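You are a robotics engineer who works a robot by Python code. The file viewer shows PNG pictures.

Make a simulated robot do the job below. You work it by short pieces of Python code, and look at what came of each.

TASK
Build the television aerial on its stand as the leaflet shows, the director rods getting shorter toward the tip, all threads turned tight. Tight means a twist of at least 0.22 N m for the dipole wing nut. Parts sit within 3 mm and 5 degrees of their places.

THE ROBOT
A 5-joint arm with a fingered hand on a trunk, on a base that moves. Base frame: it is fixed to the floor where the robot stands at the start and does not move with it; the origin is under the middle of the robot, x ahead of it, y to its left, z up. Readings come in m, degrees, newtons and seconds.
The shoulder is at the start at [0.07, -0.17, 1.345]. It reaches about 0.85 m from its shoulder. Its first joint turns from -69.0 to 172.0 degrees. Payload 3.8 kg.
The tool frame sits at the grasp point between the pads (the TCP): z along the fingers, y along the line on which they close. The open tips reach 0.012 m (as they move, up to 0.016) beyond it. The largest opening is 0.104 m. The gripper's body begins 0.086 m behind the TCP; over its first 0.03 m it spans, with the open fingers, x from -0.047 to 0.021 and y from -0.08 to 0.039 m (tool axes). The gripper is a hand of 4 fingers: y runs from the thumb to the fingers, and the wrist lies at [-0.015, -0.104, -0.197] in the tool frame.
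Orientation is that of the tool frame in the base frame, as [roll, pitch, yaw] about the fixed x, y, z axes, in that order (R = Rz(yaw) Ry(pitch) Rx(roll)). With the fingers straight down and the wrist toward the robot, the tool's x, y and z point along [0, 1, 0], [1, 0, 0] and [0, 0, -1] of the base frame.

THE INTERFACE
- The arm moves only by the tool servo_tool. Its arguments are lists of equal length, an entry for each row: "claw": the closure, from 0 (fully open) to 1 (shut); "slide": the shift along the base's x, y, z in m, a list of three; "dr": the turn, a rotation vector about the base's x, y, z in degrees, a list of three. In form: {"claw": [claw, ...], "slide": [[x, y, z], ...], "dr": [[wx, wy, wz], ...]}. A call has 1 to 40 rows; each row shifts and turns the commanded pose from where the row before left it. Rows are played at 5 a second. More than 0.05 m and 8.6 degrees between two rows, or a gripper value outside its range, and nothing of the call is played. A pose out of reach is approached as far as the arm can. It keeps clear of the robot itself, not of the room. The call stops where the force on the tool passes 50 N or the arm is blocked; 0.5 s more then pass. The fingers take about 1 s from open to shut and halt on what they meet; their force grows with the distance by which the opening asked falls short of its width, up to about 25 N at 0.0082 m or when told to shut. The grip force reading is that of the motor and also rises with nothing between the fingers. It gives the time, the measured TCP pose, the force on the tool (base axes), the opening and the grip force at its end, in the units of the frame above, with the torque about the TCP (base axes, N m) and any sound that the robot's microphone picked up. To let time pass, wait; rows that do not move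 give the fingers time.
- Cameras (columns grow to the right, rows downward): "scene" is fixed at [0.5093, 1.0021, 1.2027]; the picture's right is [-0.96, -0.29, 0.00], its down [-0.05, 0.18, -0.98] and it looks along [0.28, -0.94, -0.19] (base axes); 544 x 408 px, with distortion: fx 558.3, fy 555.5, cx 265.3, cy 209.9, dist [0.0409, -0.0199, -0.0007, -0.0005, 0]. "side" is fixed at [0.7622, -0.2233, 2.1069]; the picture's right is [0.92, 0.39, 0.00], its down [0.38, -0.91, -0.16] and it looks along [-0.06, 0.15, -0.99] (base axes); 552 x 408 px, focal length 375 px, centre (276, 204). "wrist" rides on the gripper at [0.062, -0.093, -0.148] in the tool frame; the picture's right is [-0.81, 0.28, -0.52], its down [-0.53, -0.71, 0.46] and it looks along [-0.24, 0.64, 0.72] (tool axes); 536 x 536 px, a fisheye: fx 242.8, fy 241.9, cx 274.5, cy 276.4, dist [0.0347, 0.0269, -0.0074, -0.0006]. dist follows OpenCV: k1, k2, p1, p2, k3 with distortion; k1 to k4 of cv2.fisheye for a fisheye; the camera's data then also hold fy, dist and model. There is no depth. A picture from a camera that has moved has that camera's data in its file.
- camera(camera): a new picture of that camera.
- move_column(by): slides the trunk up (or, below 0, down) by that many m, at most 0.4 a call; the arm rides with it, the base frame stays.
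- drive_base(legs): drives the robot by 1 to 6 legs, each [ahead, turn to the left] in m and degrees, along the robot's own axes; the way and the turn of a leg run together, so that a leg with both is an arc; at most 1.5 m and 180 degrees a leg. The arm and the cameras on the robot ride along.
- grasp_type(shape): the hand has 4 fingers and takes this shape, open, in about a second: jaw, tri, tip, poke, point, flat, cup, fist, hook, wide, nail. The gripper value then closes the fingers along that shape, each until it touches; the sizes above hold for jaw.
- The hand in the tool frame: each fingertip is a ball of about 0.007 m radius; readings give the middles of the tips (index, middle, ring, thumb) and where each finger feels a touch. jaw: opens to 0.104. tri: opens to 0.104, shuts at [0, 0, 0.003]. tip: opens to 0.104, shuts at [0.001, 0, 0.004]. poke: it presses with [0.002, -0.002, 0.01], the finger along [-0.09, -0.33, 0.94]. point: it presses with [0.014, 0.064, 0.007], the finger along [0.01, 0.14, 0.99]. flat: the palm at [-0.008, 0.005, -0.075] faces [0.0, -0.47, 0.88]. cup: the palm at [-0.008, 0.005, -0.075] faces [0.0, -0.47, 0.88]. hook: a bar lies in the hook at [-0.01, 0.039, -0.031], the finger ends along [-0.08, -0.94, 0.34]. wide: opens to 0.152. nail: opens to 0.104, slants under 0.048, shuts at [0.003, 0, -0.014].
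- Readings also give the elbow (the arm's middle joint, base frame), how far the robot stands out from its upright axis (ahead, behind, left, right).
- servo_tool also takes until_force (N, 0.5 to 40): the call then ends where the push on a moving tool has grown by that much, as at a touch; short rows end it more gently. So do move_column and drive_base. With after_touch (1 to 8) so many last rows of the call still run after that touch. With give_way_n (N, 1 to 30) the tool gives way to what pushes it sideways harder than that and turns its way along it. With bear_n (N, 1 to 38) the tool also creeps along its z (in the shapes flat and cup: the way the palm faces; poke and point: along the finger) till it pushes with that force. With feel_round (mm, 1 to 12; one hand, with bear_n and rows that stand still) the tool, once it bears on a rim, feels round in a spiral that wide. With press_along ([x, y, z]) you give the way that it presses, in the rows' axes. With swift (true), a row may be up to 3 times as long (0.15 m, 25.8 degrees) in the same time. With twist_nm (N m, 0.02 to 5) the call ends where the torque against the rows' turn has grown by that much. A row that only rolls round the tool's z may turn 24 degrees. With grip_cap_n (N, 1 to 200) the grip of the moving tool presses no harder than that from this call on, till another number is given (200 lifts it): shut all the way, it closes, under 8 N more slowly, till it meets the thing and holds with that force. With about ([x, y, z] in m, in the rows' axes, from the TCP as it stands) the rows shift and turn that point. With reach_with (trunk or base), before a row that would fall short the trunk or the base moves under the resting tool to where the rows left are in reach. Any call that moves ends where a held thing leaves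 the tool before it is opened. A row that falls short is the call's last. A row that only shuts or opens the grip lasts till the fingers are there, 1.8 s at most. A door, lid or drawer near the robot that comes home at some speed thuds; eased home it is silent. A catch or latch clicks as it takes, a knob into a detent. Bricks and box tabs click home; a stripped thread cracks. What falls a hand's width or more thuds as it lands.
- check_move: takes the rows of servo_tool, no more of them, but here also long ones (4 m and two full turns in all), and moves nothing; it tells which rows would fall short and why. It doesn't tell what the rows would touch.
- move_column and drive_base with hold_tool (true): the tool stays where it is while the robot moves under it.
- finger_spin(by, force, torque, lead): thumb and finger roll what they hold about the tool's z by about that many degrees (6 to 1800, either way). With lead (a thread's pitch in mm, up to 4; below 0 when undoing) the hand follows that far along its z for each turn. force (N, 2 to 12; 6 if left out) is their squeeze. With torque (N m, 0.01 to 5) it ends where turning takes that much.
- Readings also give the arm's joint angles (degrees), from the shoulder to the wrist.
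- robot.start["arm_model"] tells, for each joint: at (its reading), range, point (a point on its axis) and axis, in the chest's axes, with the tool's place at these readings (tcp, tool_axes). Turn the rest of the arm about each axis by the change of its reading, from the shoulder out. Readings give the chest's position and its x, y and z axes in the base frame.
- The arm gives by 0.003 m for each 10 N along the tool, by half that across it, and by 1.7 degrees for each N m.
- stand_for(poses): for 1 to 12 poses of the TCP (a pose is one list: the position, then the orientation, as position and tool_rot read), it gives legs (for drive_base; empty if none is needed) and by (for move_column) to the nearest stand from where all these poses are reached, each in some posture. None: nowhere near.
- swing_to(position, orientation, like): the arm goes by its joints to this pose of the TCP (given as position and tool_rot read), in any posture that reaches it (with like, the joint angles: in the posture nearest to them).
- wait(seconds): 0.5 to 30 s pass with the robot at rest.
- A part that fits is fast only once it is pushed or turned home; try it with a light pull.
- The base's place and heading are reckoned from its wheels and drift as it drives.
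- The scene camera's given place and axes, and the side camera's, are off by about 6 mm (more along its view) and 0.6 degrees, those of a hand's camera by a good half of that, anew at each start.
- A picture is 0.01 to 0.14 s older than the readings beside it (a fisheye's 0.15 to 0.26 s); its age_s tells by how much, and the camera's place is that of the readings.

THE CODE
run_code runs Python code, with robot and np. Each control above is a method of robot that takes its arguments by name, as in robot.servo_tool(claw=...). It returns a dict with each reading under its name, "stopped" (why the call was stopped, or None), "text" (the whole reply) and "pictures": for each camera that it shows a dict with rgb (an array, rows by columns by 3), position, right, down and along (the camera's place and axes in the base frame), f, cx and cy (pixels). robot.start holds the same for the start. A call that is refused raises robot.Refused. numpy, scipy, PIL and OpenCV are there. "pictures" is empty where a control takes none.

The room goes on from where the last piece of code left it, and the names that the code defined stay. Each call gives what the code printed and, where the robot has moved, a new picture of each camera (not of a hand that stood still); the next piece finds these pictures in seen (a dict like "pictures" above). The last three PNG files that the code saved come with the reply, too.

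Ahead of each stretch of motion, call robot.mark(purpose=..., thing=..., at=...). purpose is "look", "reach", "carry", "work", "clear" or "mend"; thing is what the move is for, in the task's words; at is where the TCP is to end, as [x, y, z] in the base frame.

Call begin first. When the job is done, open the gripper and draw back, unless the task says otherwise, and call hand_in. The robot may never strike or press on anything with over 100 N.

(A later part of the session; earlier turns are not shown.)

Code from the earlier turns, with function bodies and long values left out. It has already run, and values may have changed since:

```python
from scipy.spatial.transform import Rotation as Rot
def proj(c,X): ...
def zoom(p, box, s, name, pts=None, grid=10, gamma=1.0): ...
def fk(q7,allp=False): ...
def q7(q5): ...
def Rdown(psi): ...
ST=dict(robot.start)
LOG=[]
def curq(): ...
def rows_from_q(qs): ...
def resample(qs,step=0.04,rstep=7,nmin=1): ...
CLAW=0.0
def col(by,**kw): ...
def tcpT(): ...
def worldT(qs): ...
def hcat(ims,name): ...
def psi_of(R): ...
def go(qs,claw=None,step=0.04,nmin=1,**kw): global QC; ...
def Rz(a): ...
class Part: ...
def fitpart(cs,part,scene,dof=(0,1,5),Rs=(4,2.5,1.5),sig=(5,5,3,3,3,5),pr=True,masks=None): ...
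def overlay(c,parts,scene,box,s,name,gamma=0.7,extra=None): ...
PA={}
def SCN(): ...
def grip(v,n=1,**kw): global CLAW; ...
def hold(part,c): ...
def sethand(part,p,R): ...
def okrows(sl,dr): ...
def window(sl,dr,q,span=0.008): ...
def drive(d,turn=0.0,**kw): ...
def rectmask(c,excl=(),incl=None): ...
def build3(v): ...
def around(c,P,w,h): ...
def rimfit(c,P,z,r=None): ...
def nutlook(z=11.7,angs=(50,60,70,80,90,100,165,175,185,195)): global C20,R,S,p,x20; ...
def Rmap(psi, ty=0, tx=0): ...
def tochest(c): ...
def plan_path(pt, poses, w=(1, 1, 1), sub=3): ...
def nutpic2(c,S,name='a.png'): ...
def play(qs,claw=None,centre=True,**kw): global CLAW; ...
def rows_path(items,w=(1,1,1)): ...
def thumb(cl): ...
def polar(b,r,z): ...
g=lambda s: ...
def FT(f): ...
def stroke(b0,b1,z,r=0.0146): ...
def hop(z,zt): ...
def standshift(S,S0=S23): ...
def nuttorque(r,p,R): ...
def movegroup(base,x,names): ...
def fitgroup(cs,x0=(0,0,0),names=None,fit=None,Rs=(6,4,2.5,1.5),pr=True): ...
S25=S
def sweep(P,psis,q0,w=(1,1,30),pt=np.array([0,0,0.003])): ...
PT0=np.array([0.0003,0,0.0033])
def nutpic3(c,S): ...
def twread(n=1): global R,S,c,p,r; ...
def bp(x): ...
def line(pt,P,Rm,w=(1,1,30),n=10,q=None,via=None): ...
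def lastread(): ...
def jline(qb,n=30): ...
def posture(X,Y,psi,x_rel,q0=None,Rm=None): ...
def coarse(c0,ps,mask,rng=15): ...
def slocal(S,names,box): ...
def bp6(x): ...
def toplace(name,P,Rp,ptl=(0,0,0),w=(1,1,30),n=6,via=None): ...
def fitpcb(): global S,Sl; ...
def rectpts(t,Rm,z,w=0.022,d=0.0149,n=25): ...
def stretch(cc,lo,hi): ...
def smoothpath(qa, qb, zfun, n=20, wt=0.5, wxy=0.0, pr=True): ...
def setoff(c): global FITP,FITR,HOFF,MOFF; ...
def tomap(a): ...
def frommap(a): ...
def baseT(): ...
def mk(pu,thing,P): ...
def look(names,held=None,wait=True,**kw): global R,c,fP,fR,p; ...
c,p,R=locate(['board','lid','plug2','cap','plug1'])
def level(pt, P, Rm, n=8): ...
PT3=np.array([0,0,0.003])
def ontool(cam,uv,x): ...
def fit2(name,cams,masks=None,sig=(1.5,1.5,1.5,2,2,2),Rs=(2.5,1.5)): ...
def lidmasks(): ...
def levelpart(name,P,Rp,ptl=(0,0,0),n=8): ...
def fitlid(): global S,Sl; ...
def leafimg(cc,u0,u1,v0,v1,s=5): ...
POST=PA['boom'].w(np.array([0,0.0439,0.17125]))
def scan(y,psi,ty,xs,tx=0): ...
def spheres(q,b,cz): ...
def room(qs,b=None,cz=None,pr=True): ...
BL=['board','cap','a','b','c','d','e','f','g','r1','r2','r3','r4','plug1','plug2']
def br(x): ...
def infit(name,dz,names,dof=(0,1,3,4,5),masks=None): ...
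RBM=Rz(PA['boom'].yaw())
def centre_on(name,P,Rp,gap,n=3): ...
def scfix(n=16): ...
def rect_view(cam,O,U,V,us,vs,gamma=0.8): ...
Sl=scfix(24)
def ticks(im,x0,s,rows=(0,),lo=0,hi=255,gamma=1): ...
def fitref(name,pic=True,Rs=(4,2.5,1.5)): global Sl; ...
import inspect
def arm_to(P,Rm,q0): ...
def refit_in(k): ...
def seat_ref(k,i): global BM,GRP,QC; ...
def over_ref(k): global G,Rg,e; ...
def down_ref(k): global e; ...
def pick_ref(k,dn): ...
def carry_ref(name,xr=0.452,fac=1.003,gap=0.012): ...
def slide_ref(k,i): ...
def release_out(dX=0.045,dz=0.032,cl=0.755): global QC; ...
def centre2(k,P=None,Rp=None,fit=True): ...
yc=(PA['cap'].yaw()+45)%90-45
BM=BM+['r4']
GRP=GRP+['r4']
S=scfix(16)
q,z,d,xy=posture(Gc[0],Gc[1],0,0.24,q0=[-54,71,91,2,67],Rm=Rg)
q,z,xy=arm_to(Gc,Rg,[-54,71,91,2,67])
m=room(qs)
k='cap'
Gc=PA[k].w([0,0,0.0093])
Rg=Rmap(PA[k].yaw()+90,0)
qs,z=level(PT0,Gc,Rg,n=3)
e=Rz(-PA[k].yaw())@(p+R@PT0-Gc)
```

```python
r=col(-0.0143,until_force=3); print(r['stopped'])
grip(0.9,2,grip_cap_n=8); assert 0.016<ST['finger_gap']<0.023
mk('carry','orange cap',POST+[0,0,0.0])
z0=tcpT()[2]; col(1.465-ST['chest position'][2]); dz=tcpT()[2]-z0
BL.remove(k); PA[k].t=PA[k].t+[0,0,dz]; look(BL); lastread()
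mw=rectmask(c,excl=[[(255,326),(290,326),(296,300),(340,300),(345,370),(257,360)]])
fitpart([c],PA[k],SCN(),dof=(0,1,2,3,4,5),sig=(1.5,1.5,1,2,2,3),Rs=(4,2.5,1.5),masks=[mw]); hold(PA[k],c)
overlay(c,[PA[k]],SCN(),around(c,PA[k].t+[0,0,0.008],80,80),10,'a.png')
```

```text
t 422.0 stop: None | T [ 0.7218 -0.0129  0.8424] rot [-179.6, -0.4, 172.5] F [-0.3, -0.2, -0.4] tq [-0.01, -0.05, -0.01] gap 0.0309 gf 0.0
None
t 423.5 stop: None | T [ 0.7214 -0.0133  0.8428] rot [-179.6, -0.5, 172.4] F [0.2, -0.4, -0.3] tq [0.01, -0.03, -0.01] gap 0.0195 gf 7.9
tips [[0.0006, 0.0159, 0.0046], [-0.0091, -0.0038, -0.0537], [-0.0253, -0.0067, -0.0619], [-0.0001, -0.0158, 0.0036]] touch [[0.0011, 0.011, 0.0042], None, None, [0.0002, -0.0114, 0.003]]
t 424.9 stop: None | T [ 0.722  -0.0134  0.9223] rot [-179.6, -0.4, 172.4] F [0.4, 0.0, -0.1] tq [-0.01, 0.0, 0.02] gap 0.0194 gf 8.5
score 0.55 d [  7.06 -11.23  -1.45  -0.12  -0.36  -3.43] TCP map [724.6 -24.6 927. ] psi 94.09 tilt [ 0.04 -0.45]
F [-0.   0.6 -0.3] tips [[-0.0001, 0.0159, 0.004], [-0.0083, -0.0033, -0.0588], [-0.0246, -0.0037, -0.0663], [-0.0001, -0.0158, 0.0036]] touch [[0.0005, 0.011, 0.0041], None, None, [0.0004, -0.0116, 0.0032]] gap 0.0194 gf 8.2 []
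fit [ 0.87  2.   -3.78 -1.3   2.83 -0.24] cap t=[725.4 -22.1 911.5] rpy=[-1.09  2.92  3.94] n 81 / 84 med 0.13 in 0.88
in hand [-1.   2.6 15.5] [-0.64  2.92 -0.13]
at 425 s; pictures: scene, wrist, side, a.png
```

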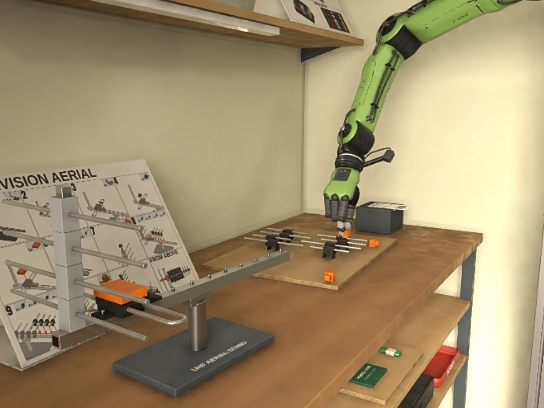

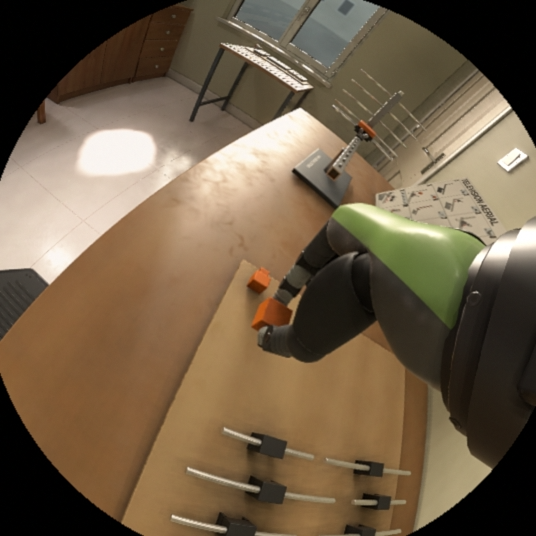

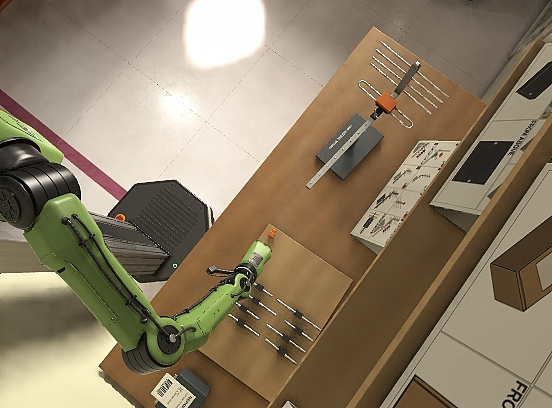

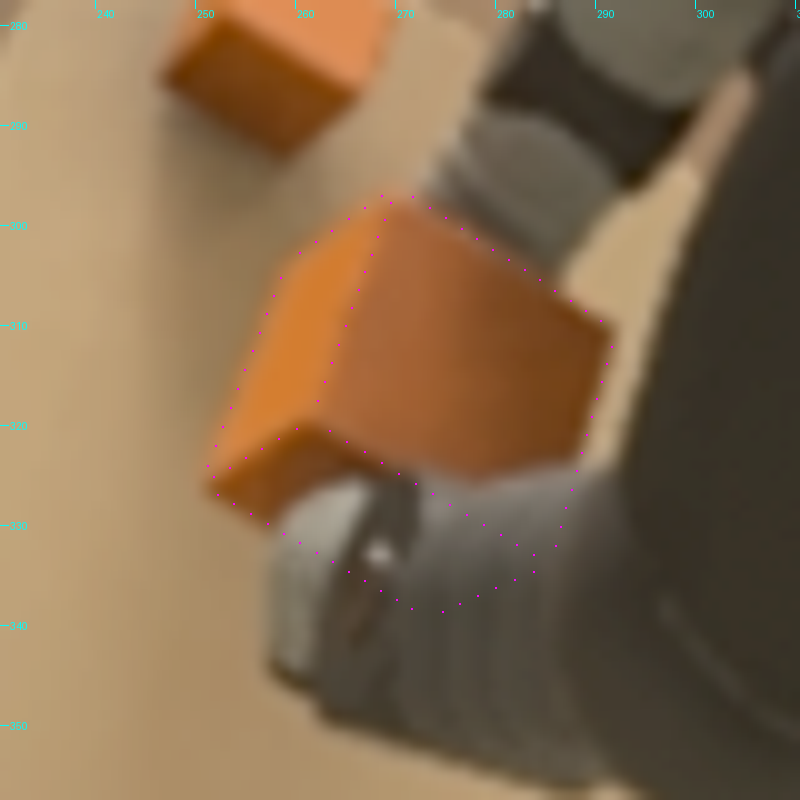

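```python
PA[k].inhand=(np.array([0.0003,0,0.0122]),Rdown(90).T); sethand(PA[k],p,R)
fitpart([c],PA[k],SCN(),dof=(0,1,2,3,4,5),sig=(1.5,0.1,1,1,2,2),Rs=(2.5,1.5),masks=[mw]); hold(PA[k],c)
overlay(c,[PA[k]],SCN(),around(c,PA[k].t+[0,0,0.008],80,80),10,'b.png')
h=PA[k].inhand; Rt=RBM@h[1].T; T=POST-Rt@h[0]
q,z,d,xy=posture(T[0],T[1],0,0.515,q0=[-54,116,83,4,120],Rm=Rt); qs=jline(q,20); W_=worldT(qs); print(np.round(q),z,d,np.round(W_[::4],3).tolist()); room(qs)
print('end z map',tomap(W_[-1])[2],'need',T[2]+0.010)
```

```text
fit [ 0.2   0.09 -0.01 -2.09  2.58 -0.87] cap t=[724.5 -24.6 914.8] rpy=[-2.37  2.7   3.17] n 83 / 86 med 0.15 in 0.78
in hand [ 0.1  0.1 12.2] [-1.92  2.71 -0.9 ]
[-54. 118.  84.   1. 119.] -0.3302319389086381 0.4195247528502909 [[0.721, -0.014, 0.921], [0.748, 0.04, 0.958], [0.764, 0.099, 0.999], [0.767, 0.159, 1.043], [0.757, 0.22, 1.088], [0.732, 0.28, 1.134]]
room {'shelf': 0.101, 'leaf': 0.228, 'wall': 0.288, 'back': 0.325}
end z map 1.137932994163456 need 1.1377161297795348
at 425 s; pictures: b.png
```

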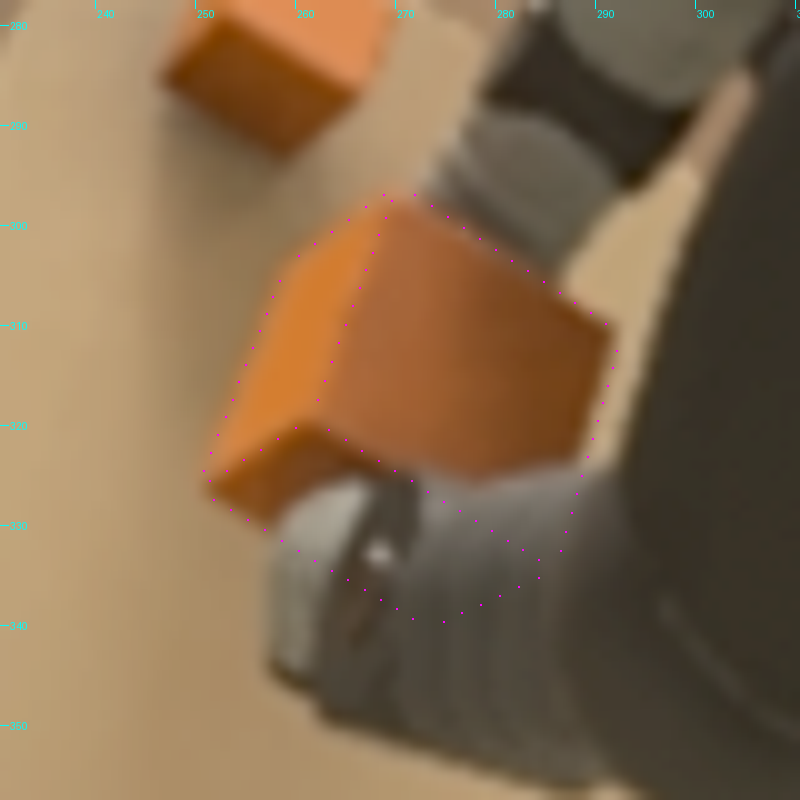

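```python
PA[k].inhand=(np.array([0.0002,0,0.0122]),Rdown(90).T)
h=PA[k].inhand; Rt=RBM@h[1].T; T=POST-Rt@h[0]
q,z,d,xy=posture(T[0],T[1],0,0.517,q0=[-54,116,83,4,120],Rm=Rt); qs=jline(q,20); go(qs)
zb=tomap(tcpT())[2]-0.0122-POST[2]; print('gap',zb); assert zb>0.006
drive(d*0.995); look(BM,held=k)
def fitcap(pic=True,Rs=(4,2.5,1.5),sig=(1.5,1.5,1.5,1.5,1.5,1.5)):
    global Sl
    Sl=scfix(24); P_=PA['cap']
    mw=rectmask(c,excl=[[(255,324),(290,323),(296,300),(340,300),(345,370),(257,360)]])
    u,v=proj(Sl,p)[0]; ms=rectmask(Sl,excl=[[(u-40,v-40),(u-4,v-40),(u-4,v+13),(u-40,v+13)],[(u+8,v-40),(u+30,v-40),(u+30,v+10),(u+8,v+10)]])
    fit2('cap',[c,Sl],[mw,ms],Rs=Rs,sig=sig)
    print('bottom vs post top',np.round(RBM.T@(P_.t-POST)*1000,2),'rot',np.round(Rot.from_matrix(RBM.T@P_.R).as_euler('xyz',degrees=True),2))
    hcat([overlay(c,[P_,PA['boom'],PA['r4']],SCN(),around(c,P_.t,80,100),8,None),overlay(Sl,[P_,PA['boom'],PA['r4']],SCN(),around(Sl,P_.t,64,64),12,None)],'a.png')
fitcap()
```

```text
centred by [-0.  -0.   0.1]
t 427.3 stop: None | T [0.7719 0.1323 1.0284] rot [-178.5, -0.3, 167.9] F [-0.9, 0.1, 0.1] tq [0.04, 0.0, -0.01] gap 0.0194 gf 8.1
["out of reach, approached as far as the arm can: row 7 (row 7: the arm can't take that pose from this posture; short by 0.036 m and 1.0 degrees)"]
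gap -0.0950110986045809
Traceback (most recent call last):
  File "code210", line 4, in <module>
    zb=tomap(tcpT())[2]-0.0122-POST[2]; print('gap',zb); assert zb>0.006
                                                                ^^^^^^^^
AssertionError
at 427 s; pictures: scene, wrist, side
```

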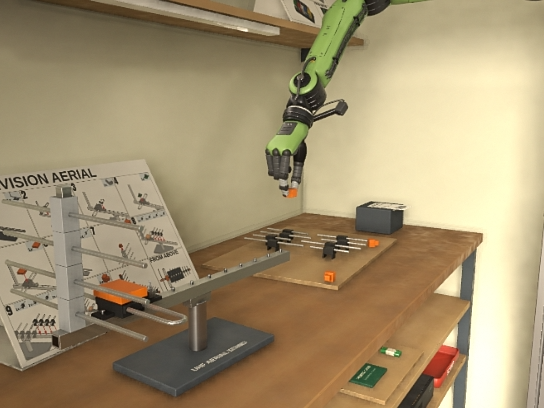

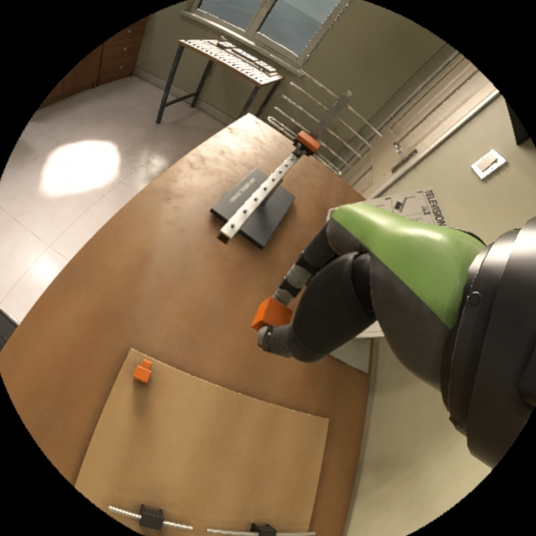

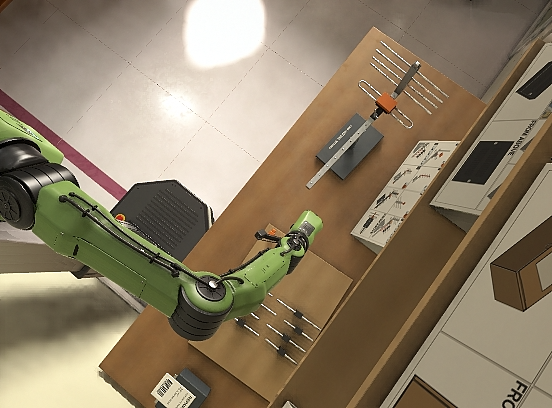

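```python
print(LOG[-1]['text']); QC=curq(); print(np.round(QC,1),np.round(q,1))
pc,Rc_=fk(q7(QC)); print(np.round(worldT(QC),4),tcpT())
```

```text
clock: 427.3
position: [0.7797, -0.0739, 1.0284]
tool_rot: [-178.5, -0.3, 167.9]
contact_force: [-0.9, 0.1, 0.1]
ft_torque: [0.04, 0.0, -0.01]
finger_gap: 0.0194
gripper_force: 8.1
shape: tip
fingertips: [[-0.0001, 0.0159, 0.004], [-0.0083, -0.0033, -0.0588], [-0.0246, -0.0037, -0.0663], [-0.0001, -0.0158, 0.0036]]
touch: [[0.0003, 0.0109, 0.004], -, -, [0.0, -0.0114, 0.0036]]
joint angles: [-54.5, 93.4, 0.0, 83.5, 0.0, 6.6, 93.8]
elbow: [0.6803, -0.3206, 1.454]
out of reach, approached as far as the arm can: row 7 (row 7: the arm can't take that pose from this posture; short by 0.036 m and 1.0 degrees)
joints allow a turn about the tool's z of: [0.0, 0.0]
trunk travel left (down, up): [-0.918, 0.022]
robot x, y, heading: [0.1579, -0.3172, 78.2]
stands out: [0.412, 0.272, 0.309, 0.611]
chest position: [0.163, -0.3185, 1.4656]
chest axes: [[0.2047, 0.9788, 0.0007], [-0.9788, 0.2047, 0.0005], [0.0004, -0.0008, 1.0]]
[-54.5  93.4  83.5   6.6  93.8] [-54.5 119.2  80.6   6.5 122.6]
[[0.7722 0.1345 1.029 ]] [0.7719 0.1323 1.0284]
at 427 s; pictures: none, as the robot has not moved
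```

```python
print(robot.check_move(claw=[CLAW],slide=[[0,0,0]],dr=[[0,0,0]])['text'])
print(window([[0,0,0]],[[0,0,0]],QC))
qs=jline(q,20); rs=resample(qs,step=0.03); sl,dr=rows_from_q(rs); print(np.round(rs,1))
for i in range(1,len(sl)+1): print(i,okrows(sl[:i],dr[:i]),np.round(window(sl[:i],dr[:i],rs[i]),1))
```

```text
every row is in reach
fingertips at the last pose, as now bent (base frame): [[0.784, -0.055, 1.022], [0.79, -0.074, 1.086], [0.805, -0.078, 1.093], [0.777, -0.086, 1.024]]
[-2.3750000000000004, 3.875]
[[-54.5  93.4  83.5   6.6  93.8]
 [-54.5  95.1  83.3   6.6  95.7]
 [-54.5  98.4  82.9   6.6  99.3]
 [-54.5 102.5  82.5   6.6 103.9]
 [-54.5 106.5  82.    6.6 108.4]
 [-54.5 110.5  81.6   6.5 112.9]
 [-54.5 114.5  81.1   6.5 117.4]
 [-54.5 117.7  80.8   6.5 120.9]
 [-54.5 119.2  80.6   6.5 122.6]]
1 True [-1.9  4.4]
2 True [-1.1  4.9]
3 True [-0.9  5.4]
4 True [-0.9  5.1]
5 True [-1.1  5.4]
6 True [-0.9  5.6]
7 True [-0.9  6.4]
8 True [-0.9  6.6]
at 427 s; pictures: scene, wrist, side
```

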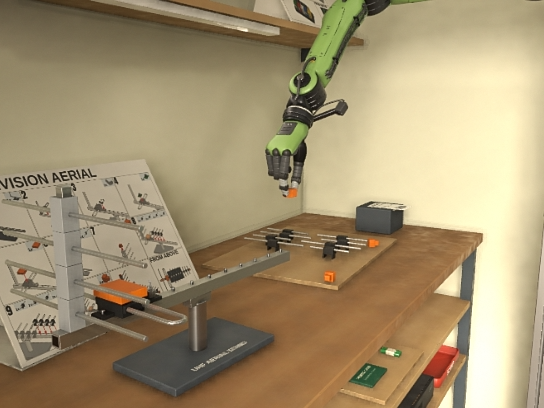

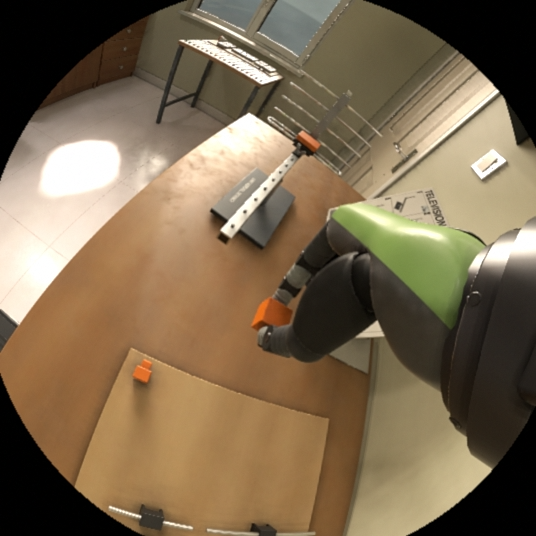

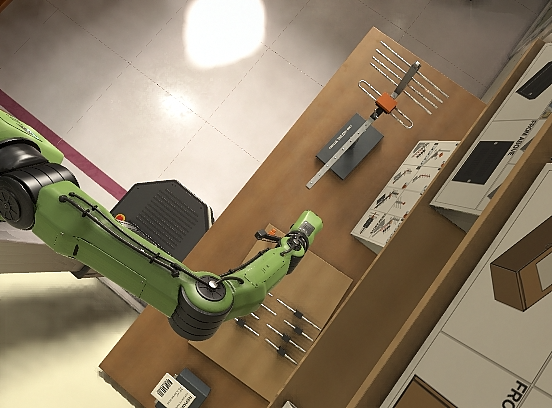

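```python
r=go(qs,step=0.035); assert r['stopped'] is None
zb=tomap(tcpT())[2]-0.0122-POST[2]; print('gap',zb); assert zb>0.006
drive(d*0.995); look(BM,held=k)
def fitcap(pic=True,Rs=(4,2.5,1.5),sig=(1.5,1.5,1.5,1.5,1.5,1.5)):
    global Sl
    Sl=scfix(24); P_=PA['cap']
    mw=rectmask(c,excl=[[(255,324),(290,323),(296,300),(340,300),(345,370),(257,360)]])
    u,v=proj(Sl,p)[0]; ms=rectmask(Sl,excl=[[(u-40,v-40),(u-4,v-40),(u-4,v+13),(u-40,v+13)],[(u+8,v-40),(u+30,v-40),(u+30,v+10),(u+8,v+10)]])
    fit2('cap',[c,Sl],[mw,ms],Rs=Rs,sig=sig)
    print('bottom vs post top',np.round(RBM.T@(P_.t-POST)*1000,2),'rot',np.round(Rot.from_matrix(RBM.T@P_.R).as_euler('xyz',degrees=True),2))
    hcat([overlay(c,[P_,PA['boom'],PA['r4']],SCN(),around(c,P_.t,80,100),8,None),overlay(Sl,[P_,PA['boom'],PA['r4']],SCN(),around(Sl,P_.t,64,64),12,None)],'a.png')
fitcap()
```

```text
centred by [-1.1 -1.7  2.3]
t 429.3 stop: None | T [0.7309 0.2835 1.1372] rot [-179.9, 0.1, 164.5] F [-0.1, 0.1, 0.9] tq [0.0, 0.02, 0.01] gap 0.0194 gf 8.2
gap 0.013788901395419106
t 432.0 stop: None | T [0.7088 0.6959 1.1391] rot [179.9, -0.2, 164.3] F [0.4, -0.5, 0.4] tq [0.03, -0.02, -0.04] gap 0.0193 gf 8.4
base T [0.2159 0.1493 1.4661] heading 93.30
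score 0.50 d [ 54.83 -16.16  -3.11  -0.04  -0.45  -3.31] TCP map [ 759.   681.5 1142.3] psi 86.06 tilt [ 0.42 -0.04]
fit [ 0.35 -0.27  0.74 -2.03  3.23  0.97] cap t=[ 759.2  681.2 1130.8] rpy=[-2.24  2.68 -3.02] n 92 / 94 med 0.17 in 0.79
in hand [-0.2 -0.2 11.5] [-2.22  3.1   0.92]
bottom vs post top [ 4.4  -5.28 15.28] rot [-2.24  2.68  1.41]
at 433 s; pictures: scene, wrist, side, a.png
```

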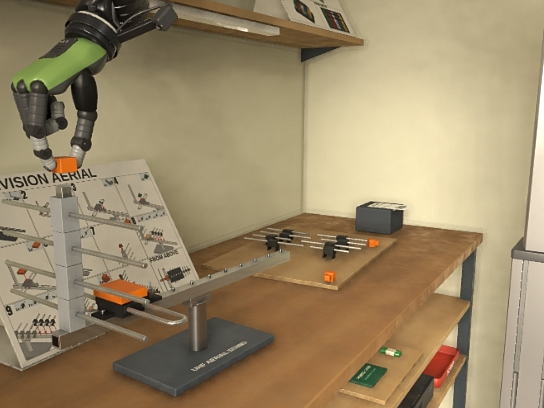

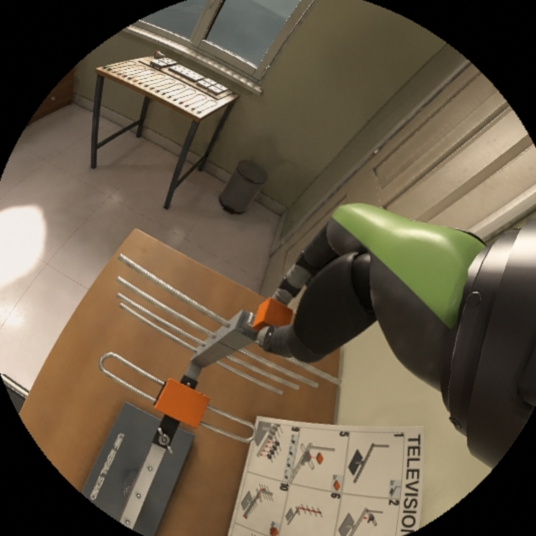

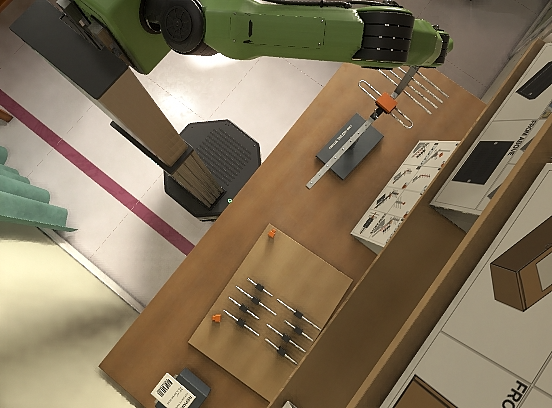

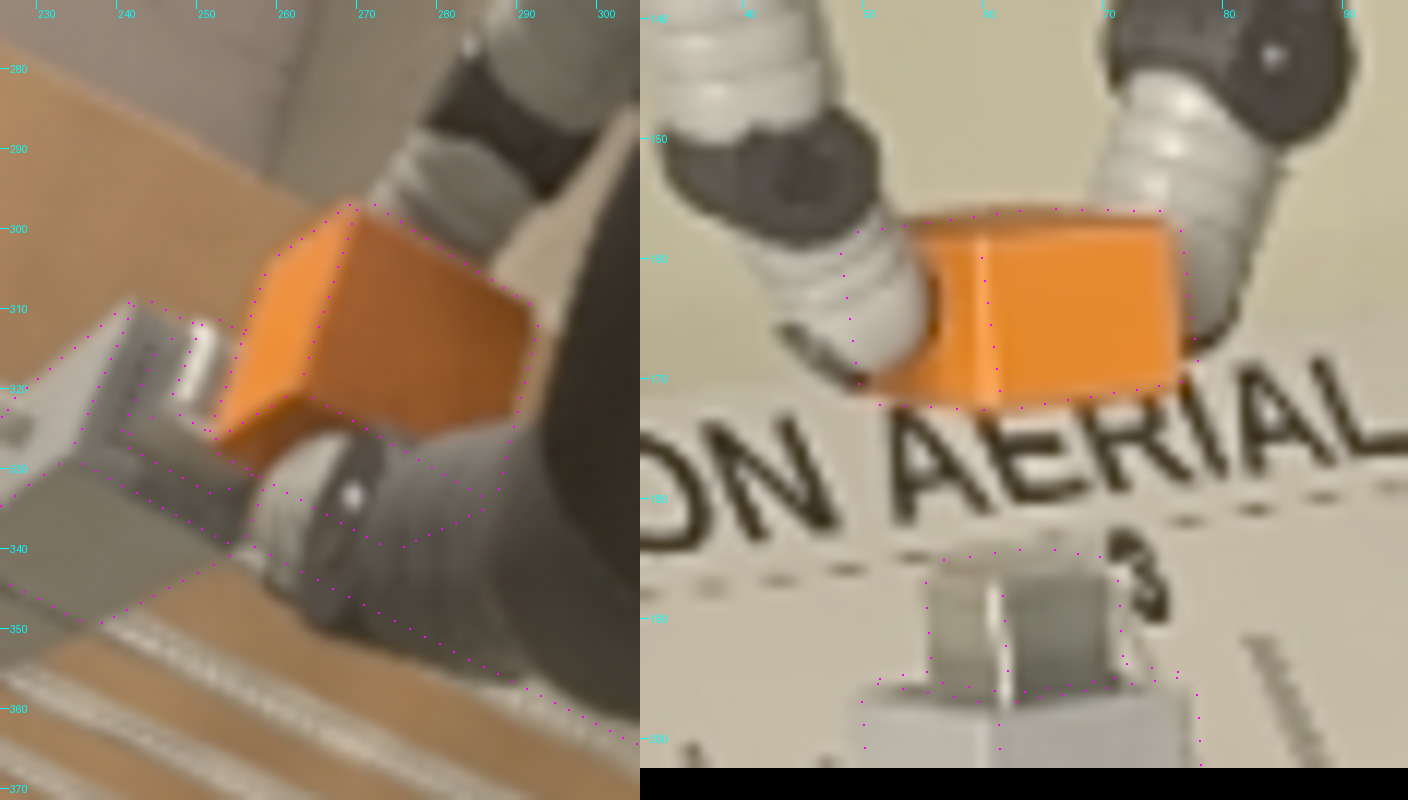

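```python
for i,n in enumerate(['r1','r2','r3','r4']): PA[n].t[2]=PA['boom'].t[2]+0.0396*i-0.0004
print([ (n,PA[n].info()) for n in ['r1','r4']]); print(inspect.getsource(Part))
```

```text
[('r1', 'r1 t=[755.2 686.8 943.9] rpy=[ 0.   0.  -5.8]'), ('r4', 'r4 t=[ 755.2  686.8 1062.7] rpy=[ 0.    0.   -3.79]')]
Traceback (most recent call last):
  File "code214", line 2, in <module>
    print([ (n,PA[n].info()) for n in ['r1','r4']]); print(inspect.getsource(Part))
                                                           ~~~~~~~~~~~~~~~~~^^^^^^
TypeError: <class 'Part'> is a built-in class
at 433 s; pictures: none, as the robot has not moved
```

```python
PA['cap'].R=Rz(-4.0); fitcap(Rs=(2.5,1.5),sig=(1.5,1.5,1.5,0.05,0.05,1.5))
```

```text
fit [ 0.25  0.43  0.3  -0.01  0.02  1.89] cap t=[ 759.5  681.7 1131.1] rpy=[-0.01  0.02 -2.11] n 93 / 94 med 0.24 in 0.68
in hand [-0.4  0.2 11.2] [0.02 0.45 1.83]
bottom vs post top [ 4.62 -4.83 15.58] rot [-0.01  0.02  2.31]
at 433 s; pictures: a.png
```

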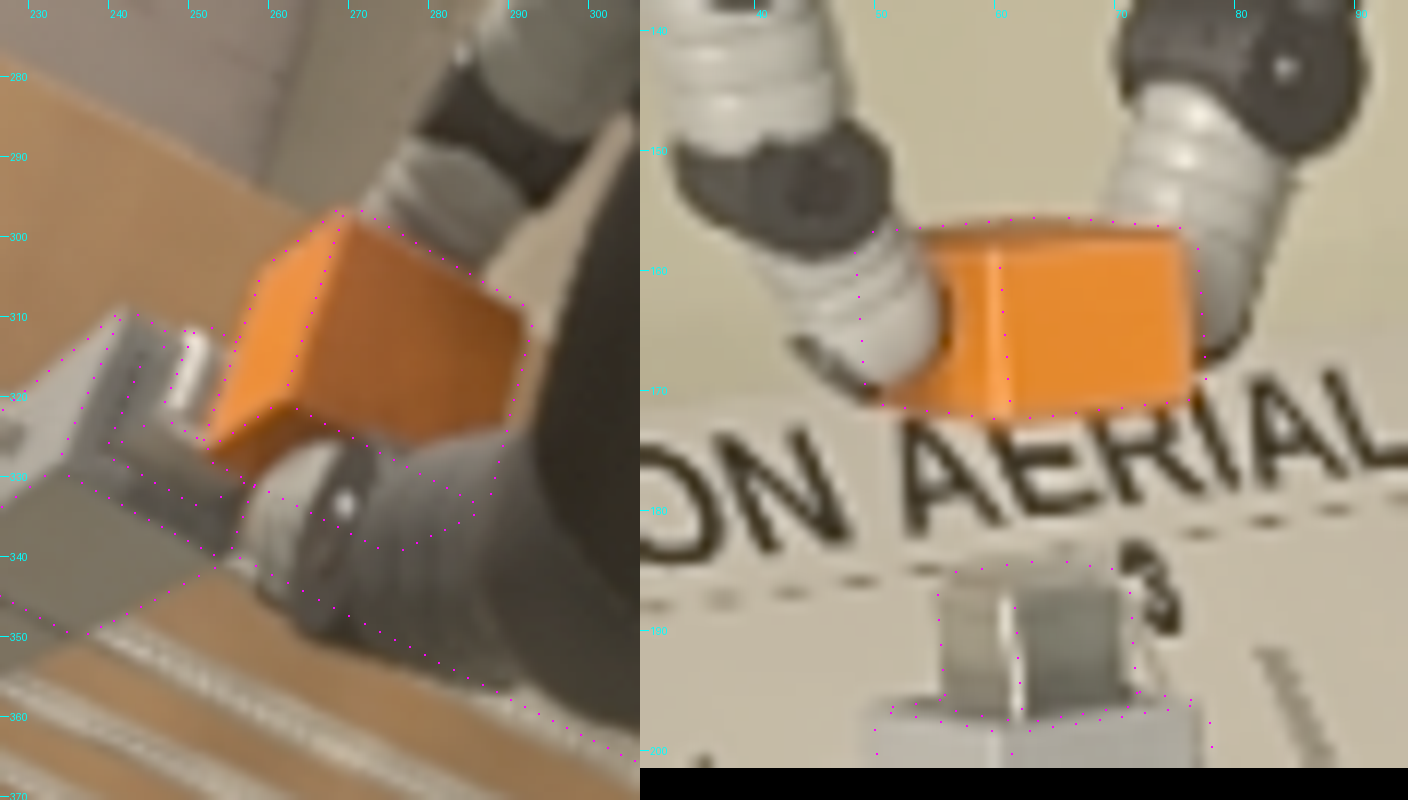

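```python
PA['cap'].R=Rz(-3.4); PA['cap'].t=np.array([0.7593,0.6815,1.1308]); hold(PA['cap'],c)
qs,z=levelpart('cap',POST,RBM,n=3); print((z-POST[2])*1000,np.round(qs[-1]-qs[0],1)); assert z-POST[2]>0.003
go(qs,nmin=2); col(-(z-POST[2]-0.004))
look(BM,held='cap'); fitcap(Rs=(2.5,1.5),sig=(1.5,1.5,1.5,0.05,0.05,0.5))
```

```text
in hand [-0.2  0.  11.5] [0.02 0.43 0.54]
16.374591273430106 [-0.5  1.3  0.3 -1.   2.1]
t 433.5 stop: None | T [0.7066 0.703  1.1402] rot [-180.0, 0.0, 163.3] F [-0.2, -0.4, 0.4] tq [-0.02, 0.01, 0.0] gap 0.0193 gf 7.8
t 434.4 stop: None | T [0.7065 0.7022 1.1278] rot [-180.0, 0.0, 163.3] F [0.7, -0.1, -0.5] tq [0.02, -0.01, -0.02] gap 0.0183 gf 8.0
score 0.48 d [ 54.49 -16.15  -2.5    0.03  -0.5   -3.37] TCP map [ 755.3  686.2 1131.6] psi 85.00 tilt [ 0.49 -0.15]
fit [ 0.18  0.92 -0.2  -0.01  0.01 -0.82] cap t=[ 755.8  687.1 1120. ] rpy=[-0.1  -0.06 -5.27] n 100 / 100 med 0.31 in 0.61
in hand [-0.3  1.  11.7] [ 0.    0.44 -0.28]
bottom vs post top [0.54 0.37 4.44] rot [-0.1  -0.06 -0.85]
at 435 s; pictures: scene, wrist, side, a.png
```

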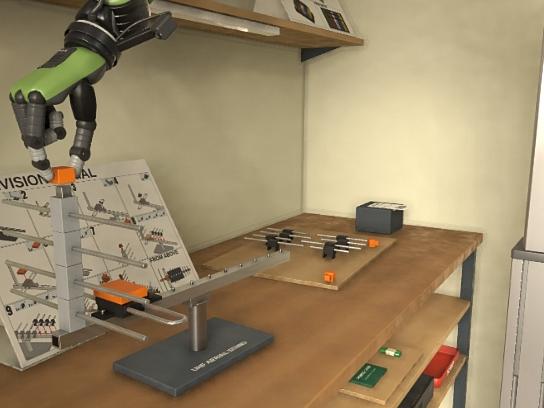

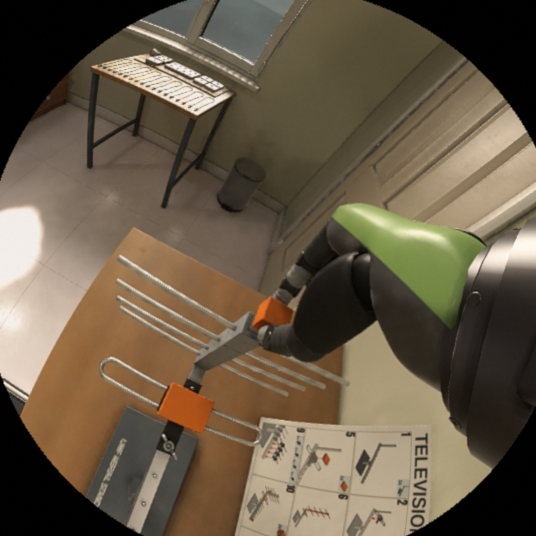

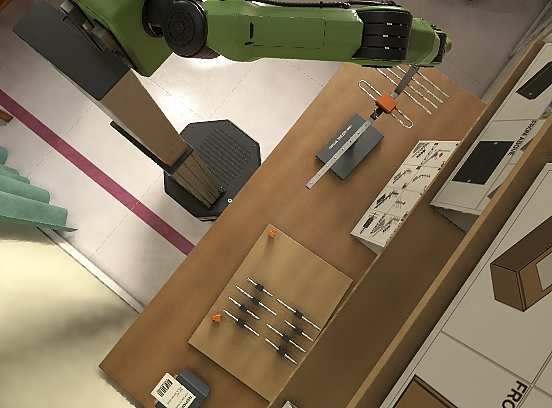

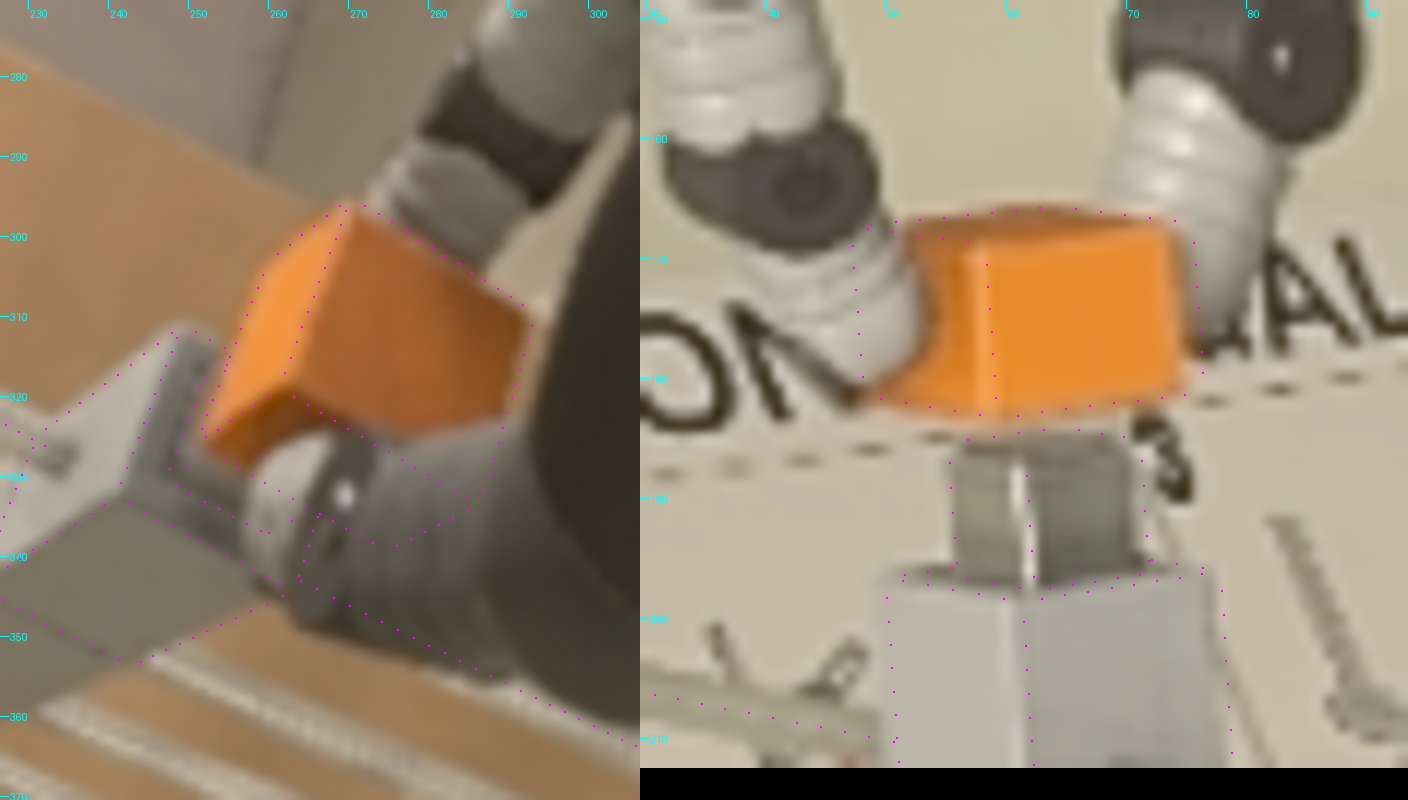

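```python
z0=tcpT()[2]; r=col(-0.020,until_force=5); print('down',(z0-tcpT()[2])*1000); lastread()
QC=curq(); look(BM,held='cap',wait=False); fitcap(Rs=(2.5,1.5),sig=(1.5,1.5,1.5,0.5,0.5,0.5))
```

```text
t 436.2 stop: the force on the tool changed by as much as was asked; the commanded pose is now the measured one | T [0.7062 0.703  1.121 ] rot [-179.9, 0.0, 163.3] F [-1.0, -0.4, -0.4] tq [0.01, 0.02, 0.0] gap 0.0186 gf 7.8
down 6.599999999999939
F [-0.9 -0.6 -0.4] tips [[0.0007, 0.017, 0.0043], [-0.0083, -0.0033, -0.0588], [-0.0246, -0.0037, -0.0663], [-0.0006, -0.0157, 0.0031]] touch [[0.0003, 0.0117, 0.0042], None, None, [0.0003, -0.0103, 0.0039]] gap 0.0186 gf 7.8 []
score 0.50 d [ 54.44 -17.69  -1.94   0.12  -0.58  -3.2 ] TCP map [ 755.3  685.8 1125.3] psi 85.11 tilt [0.46 0.01]
fit [-1.17 -0.36 -0.08 -2.82  5.79  0.24] cap t=[ 754.6  686.4 1113.5] rpy=[-3.27  5.49 -5.09] n 101 / 101 med 0.16 in 0.79
in hand [ 0.8  0.5 11.7] [-3.32  5.95 -0.2 ]
bottom vs post top [-0.56 -0.48 -1.99] rot [-3.27  5.49 -0.66]
at 436 s; pictures: scene, wrist, side, a.png
```

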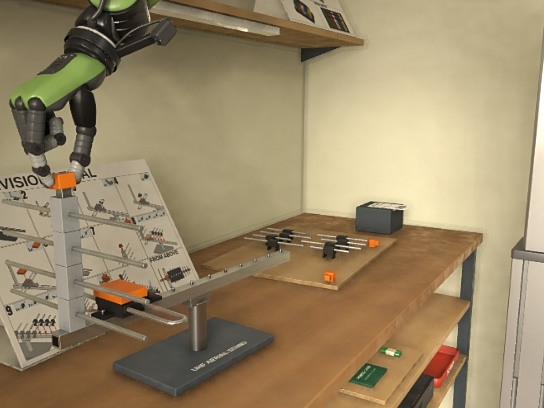

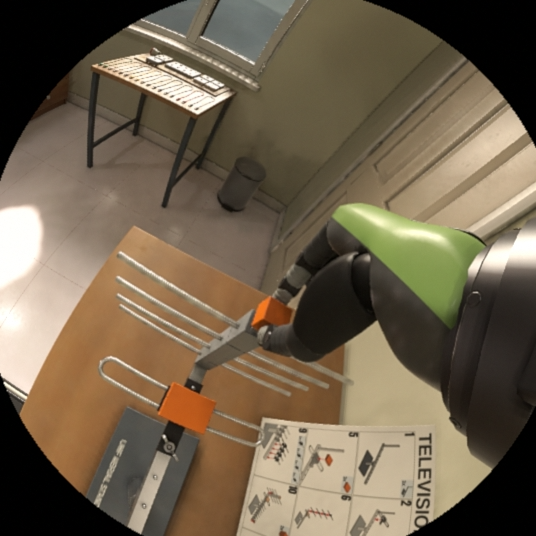

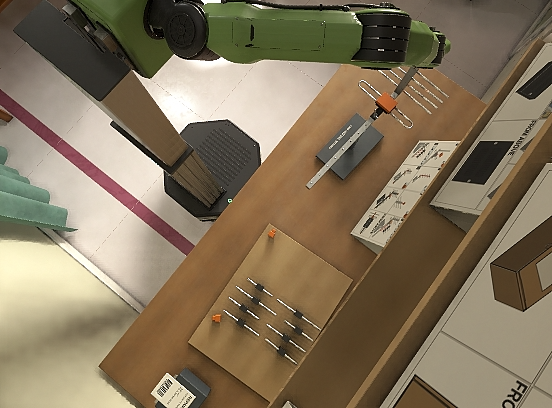

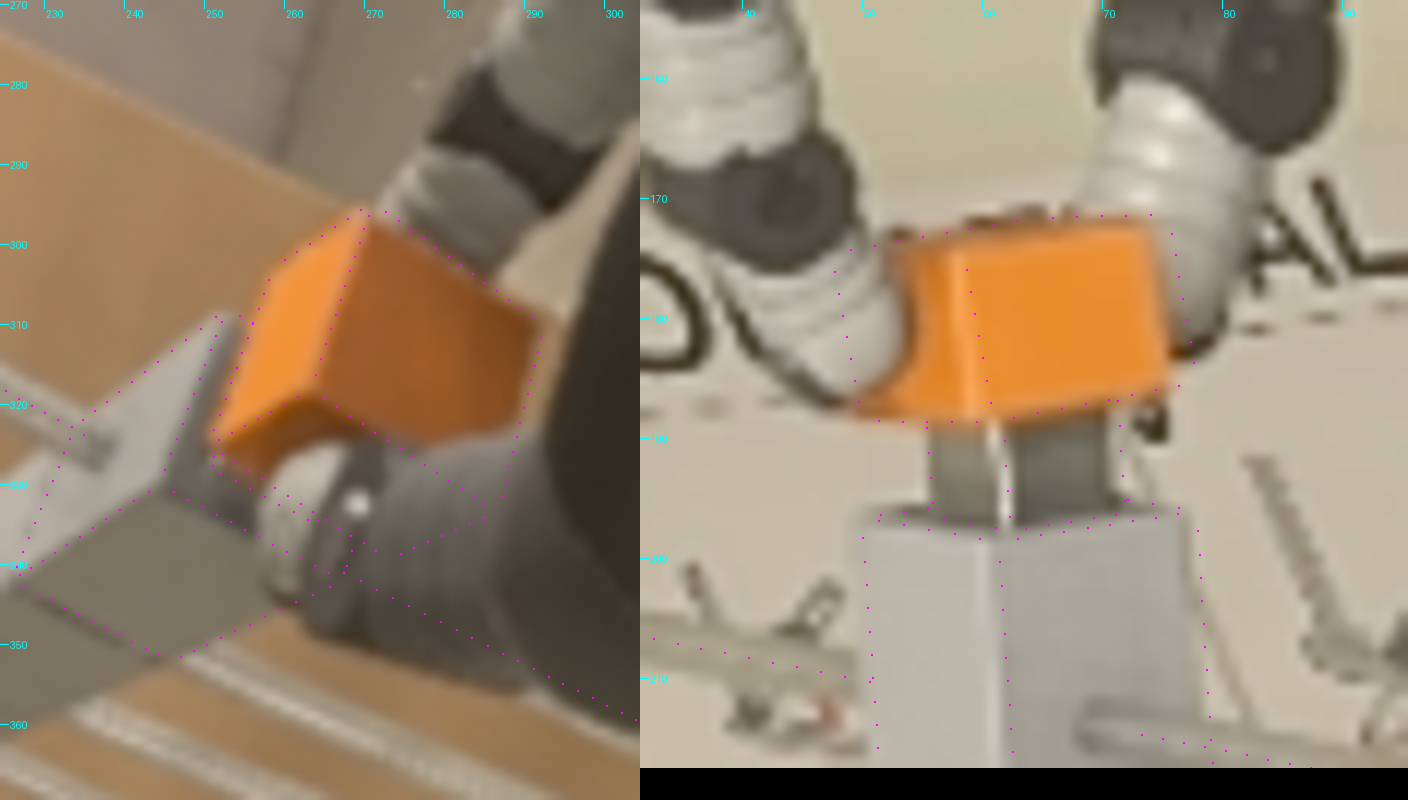

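```python
qs=line([0,0,0],p+np.array([-0.0009,-0.0005,0.0]),R.copy(),w=(1,1,10),n=2); go(qs,nmin=1); lastread()
look(BM,held='cap'); fitcap(Rs=(2.5,1.5),sig=(1.5,1.5,1.5,1.5,1.5,0.5)); lastread()
```

```text
gives max [0.1 0.1 0. ] last [-0.1  0.1 -0. ] q [-55. 120.  81.   6. 124.]
t 436.8 stop: None | T [0.706  0.7024 1.122 ] rot [179.9, -0.1, 163.3] F [-0.2, 0.4, 0.9] tq [0.01, 0.04, -0.05] gap 0.0186 gf 7.8
F [-0.3  0.3  0.9] tips [[0.0007, 0.017, 0.0043], [-0.0083, -0.0033, -0.0588], [-0.0246, -0.0037, -0.0663], [-0.0006, -0.0157, 0.0031]] touch [[0.0005, 0.0126, 0.0042], None, None, [0.0001, -0.01, 0.0036]] gap 0.0186 gf 7.8 []
score 0.48 d [ 54.33 -16.28  -2.96   0.08  -0.45  -3.27] TCP map [ 754.4  685.9 1125.3] psi 85.17 tilt [0.39 0.11]
fit [ 0.32 -0.23  0.24  0.08 -1.74 -0.05] cap t=[ 754.1  686.3 1113.8] rpy=[-2.95  3.85 -5.05] n 102 / 102 med 0.19 in 0.79
in hand [ 0.5  0.3 11.5] [-3.09  4.22 -0.23]
bottom vs post top [-1.13 -0.61 -1.72] rot [-2.95  3.85 -0.63]
F [-0.3 -0.3  0.1] tips [[0.0007, 0.017, 0.0043], [-0.0083, -0.0033, -0.0588], [-0.0246, -0.0037, -0.0663], [-0.0006, -0.0157, 0.0031]] touch [[0.0004, 0.0118, 0.004], None, None, [0.0001, -0.01, 0.0025]] gap 0.0186 gf 8.1 []
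at 437 s; pictures: scene, wrist, side, a.png
```

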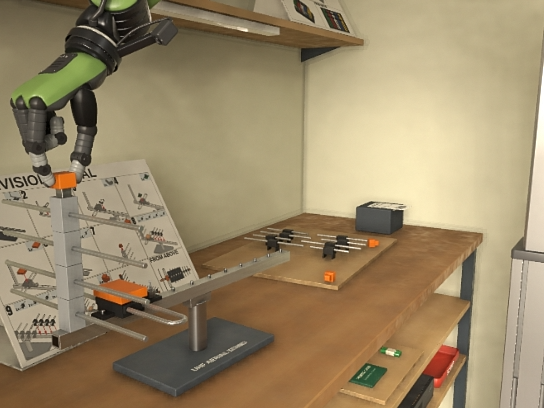

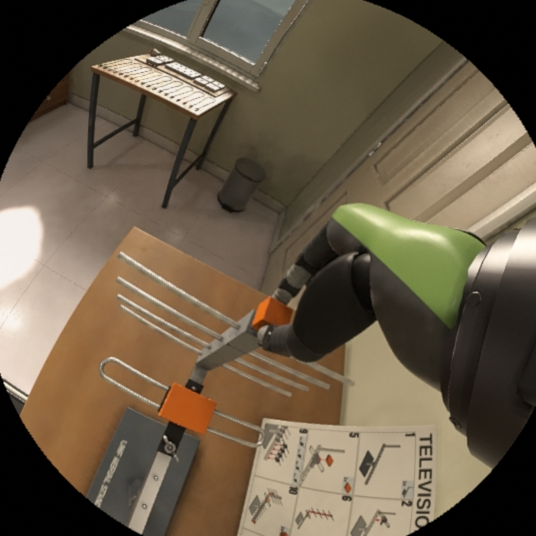

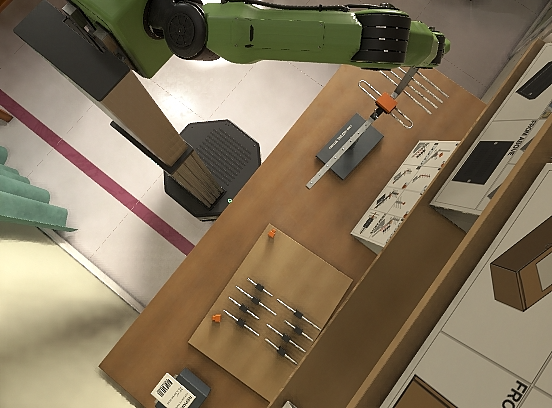

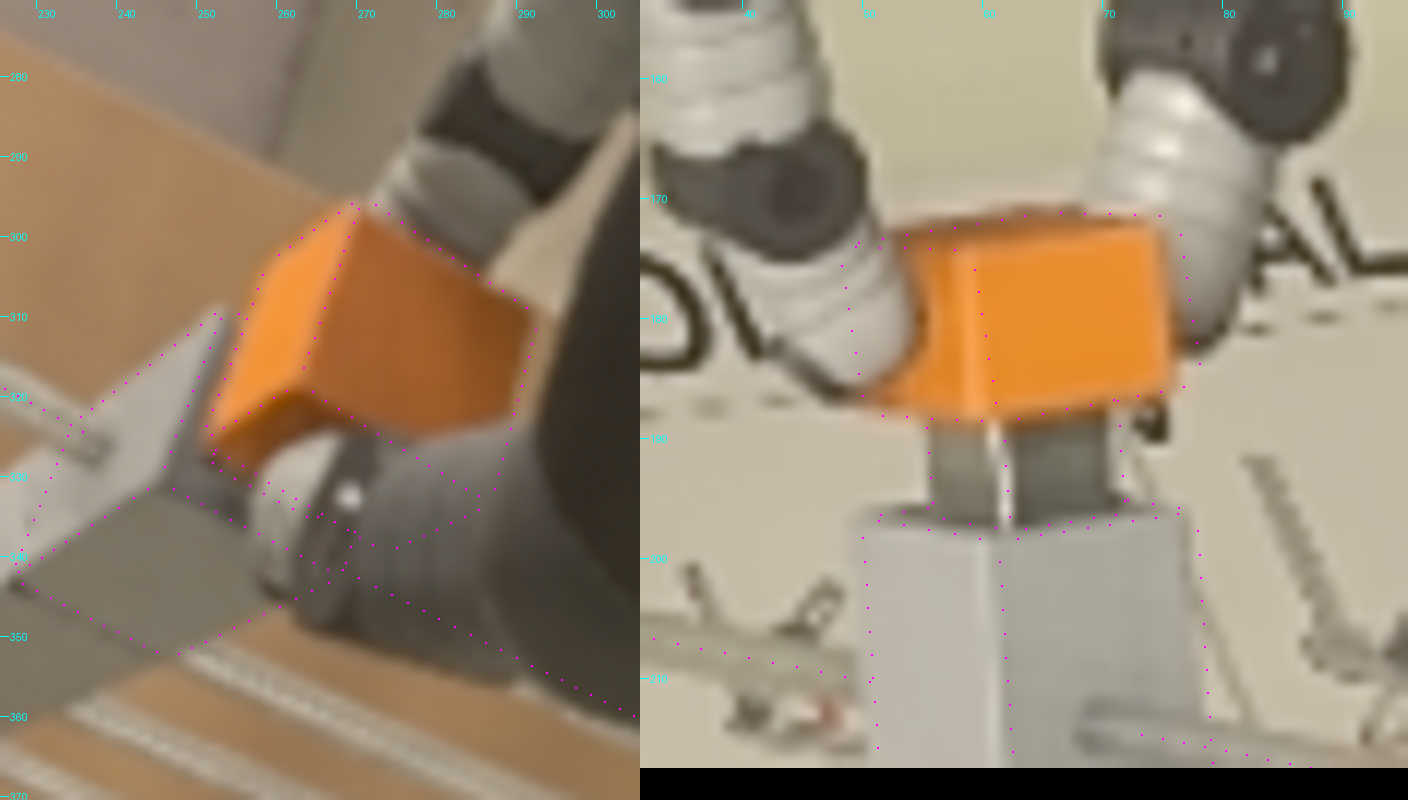

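```python
z0=tcpT()[2]; r=col(-0.015,until_force=6); print('down',(z0-tcpT()[2])*1000); lastread()
QC=curq(); look(BM,held='cap',wait=False); fitcap(Rs=(2.5,1.5),sig=(1.5,1.5,1.5,1.5,1.5,0.5))
```

```text
t 438.8 stop: the force on the tool changed by as much as was asked; the commanded pose is now the measured one | T [0.7057 0.7023 1.112 ] rot [-180.0, -0.1, 163.4] F [0.1, -0.7, 3.2] tq [0.04, -0.01, 0.0] gap 0.0188 gf 8.2
down 10.000000000000009
F [ 0.3 -0.6  3.2] tips [[0.0005, 0.0165, 0.0045], [-0.0083, -0.0033, -0.0588], [-0.0246, -0.0037, -0.0663], [-0.0006, -0.0157, 0.0031]] touch [[0.001, 0.0124, 0.0048], None, None, [0.0009, -0.0103, 0.0028]] gap 0.0188 gf 8.2 []
score 0.48 d [ 53.69 -16.77  -3.49   0.15  -0.56  -3.41] TCP map [ 754.7  685.9 1115.5] psi 85.03 tilt [0.57 0.13]
fit [ 0.26 -0.4   0.61  0.66 -0.86 -0.31] cap t=[ 754.6  685.8 1104.6] rpy=[-2.17  2.87 -5.45] n 91 / 92 med 0.15 in 0.80
in hand [ 0.2 -0.1 10.9] [-2.36  3.42 -0.49]
bottom vs post top [ -0.57  -1.03 -10.92] rot [-2.17  2.87 -1.02]
at 439 s; pictures: scene, wrist, side, a.png
```

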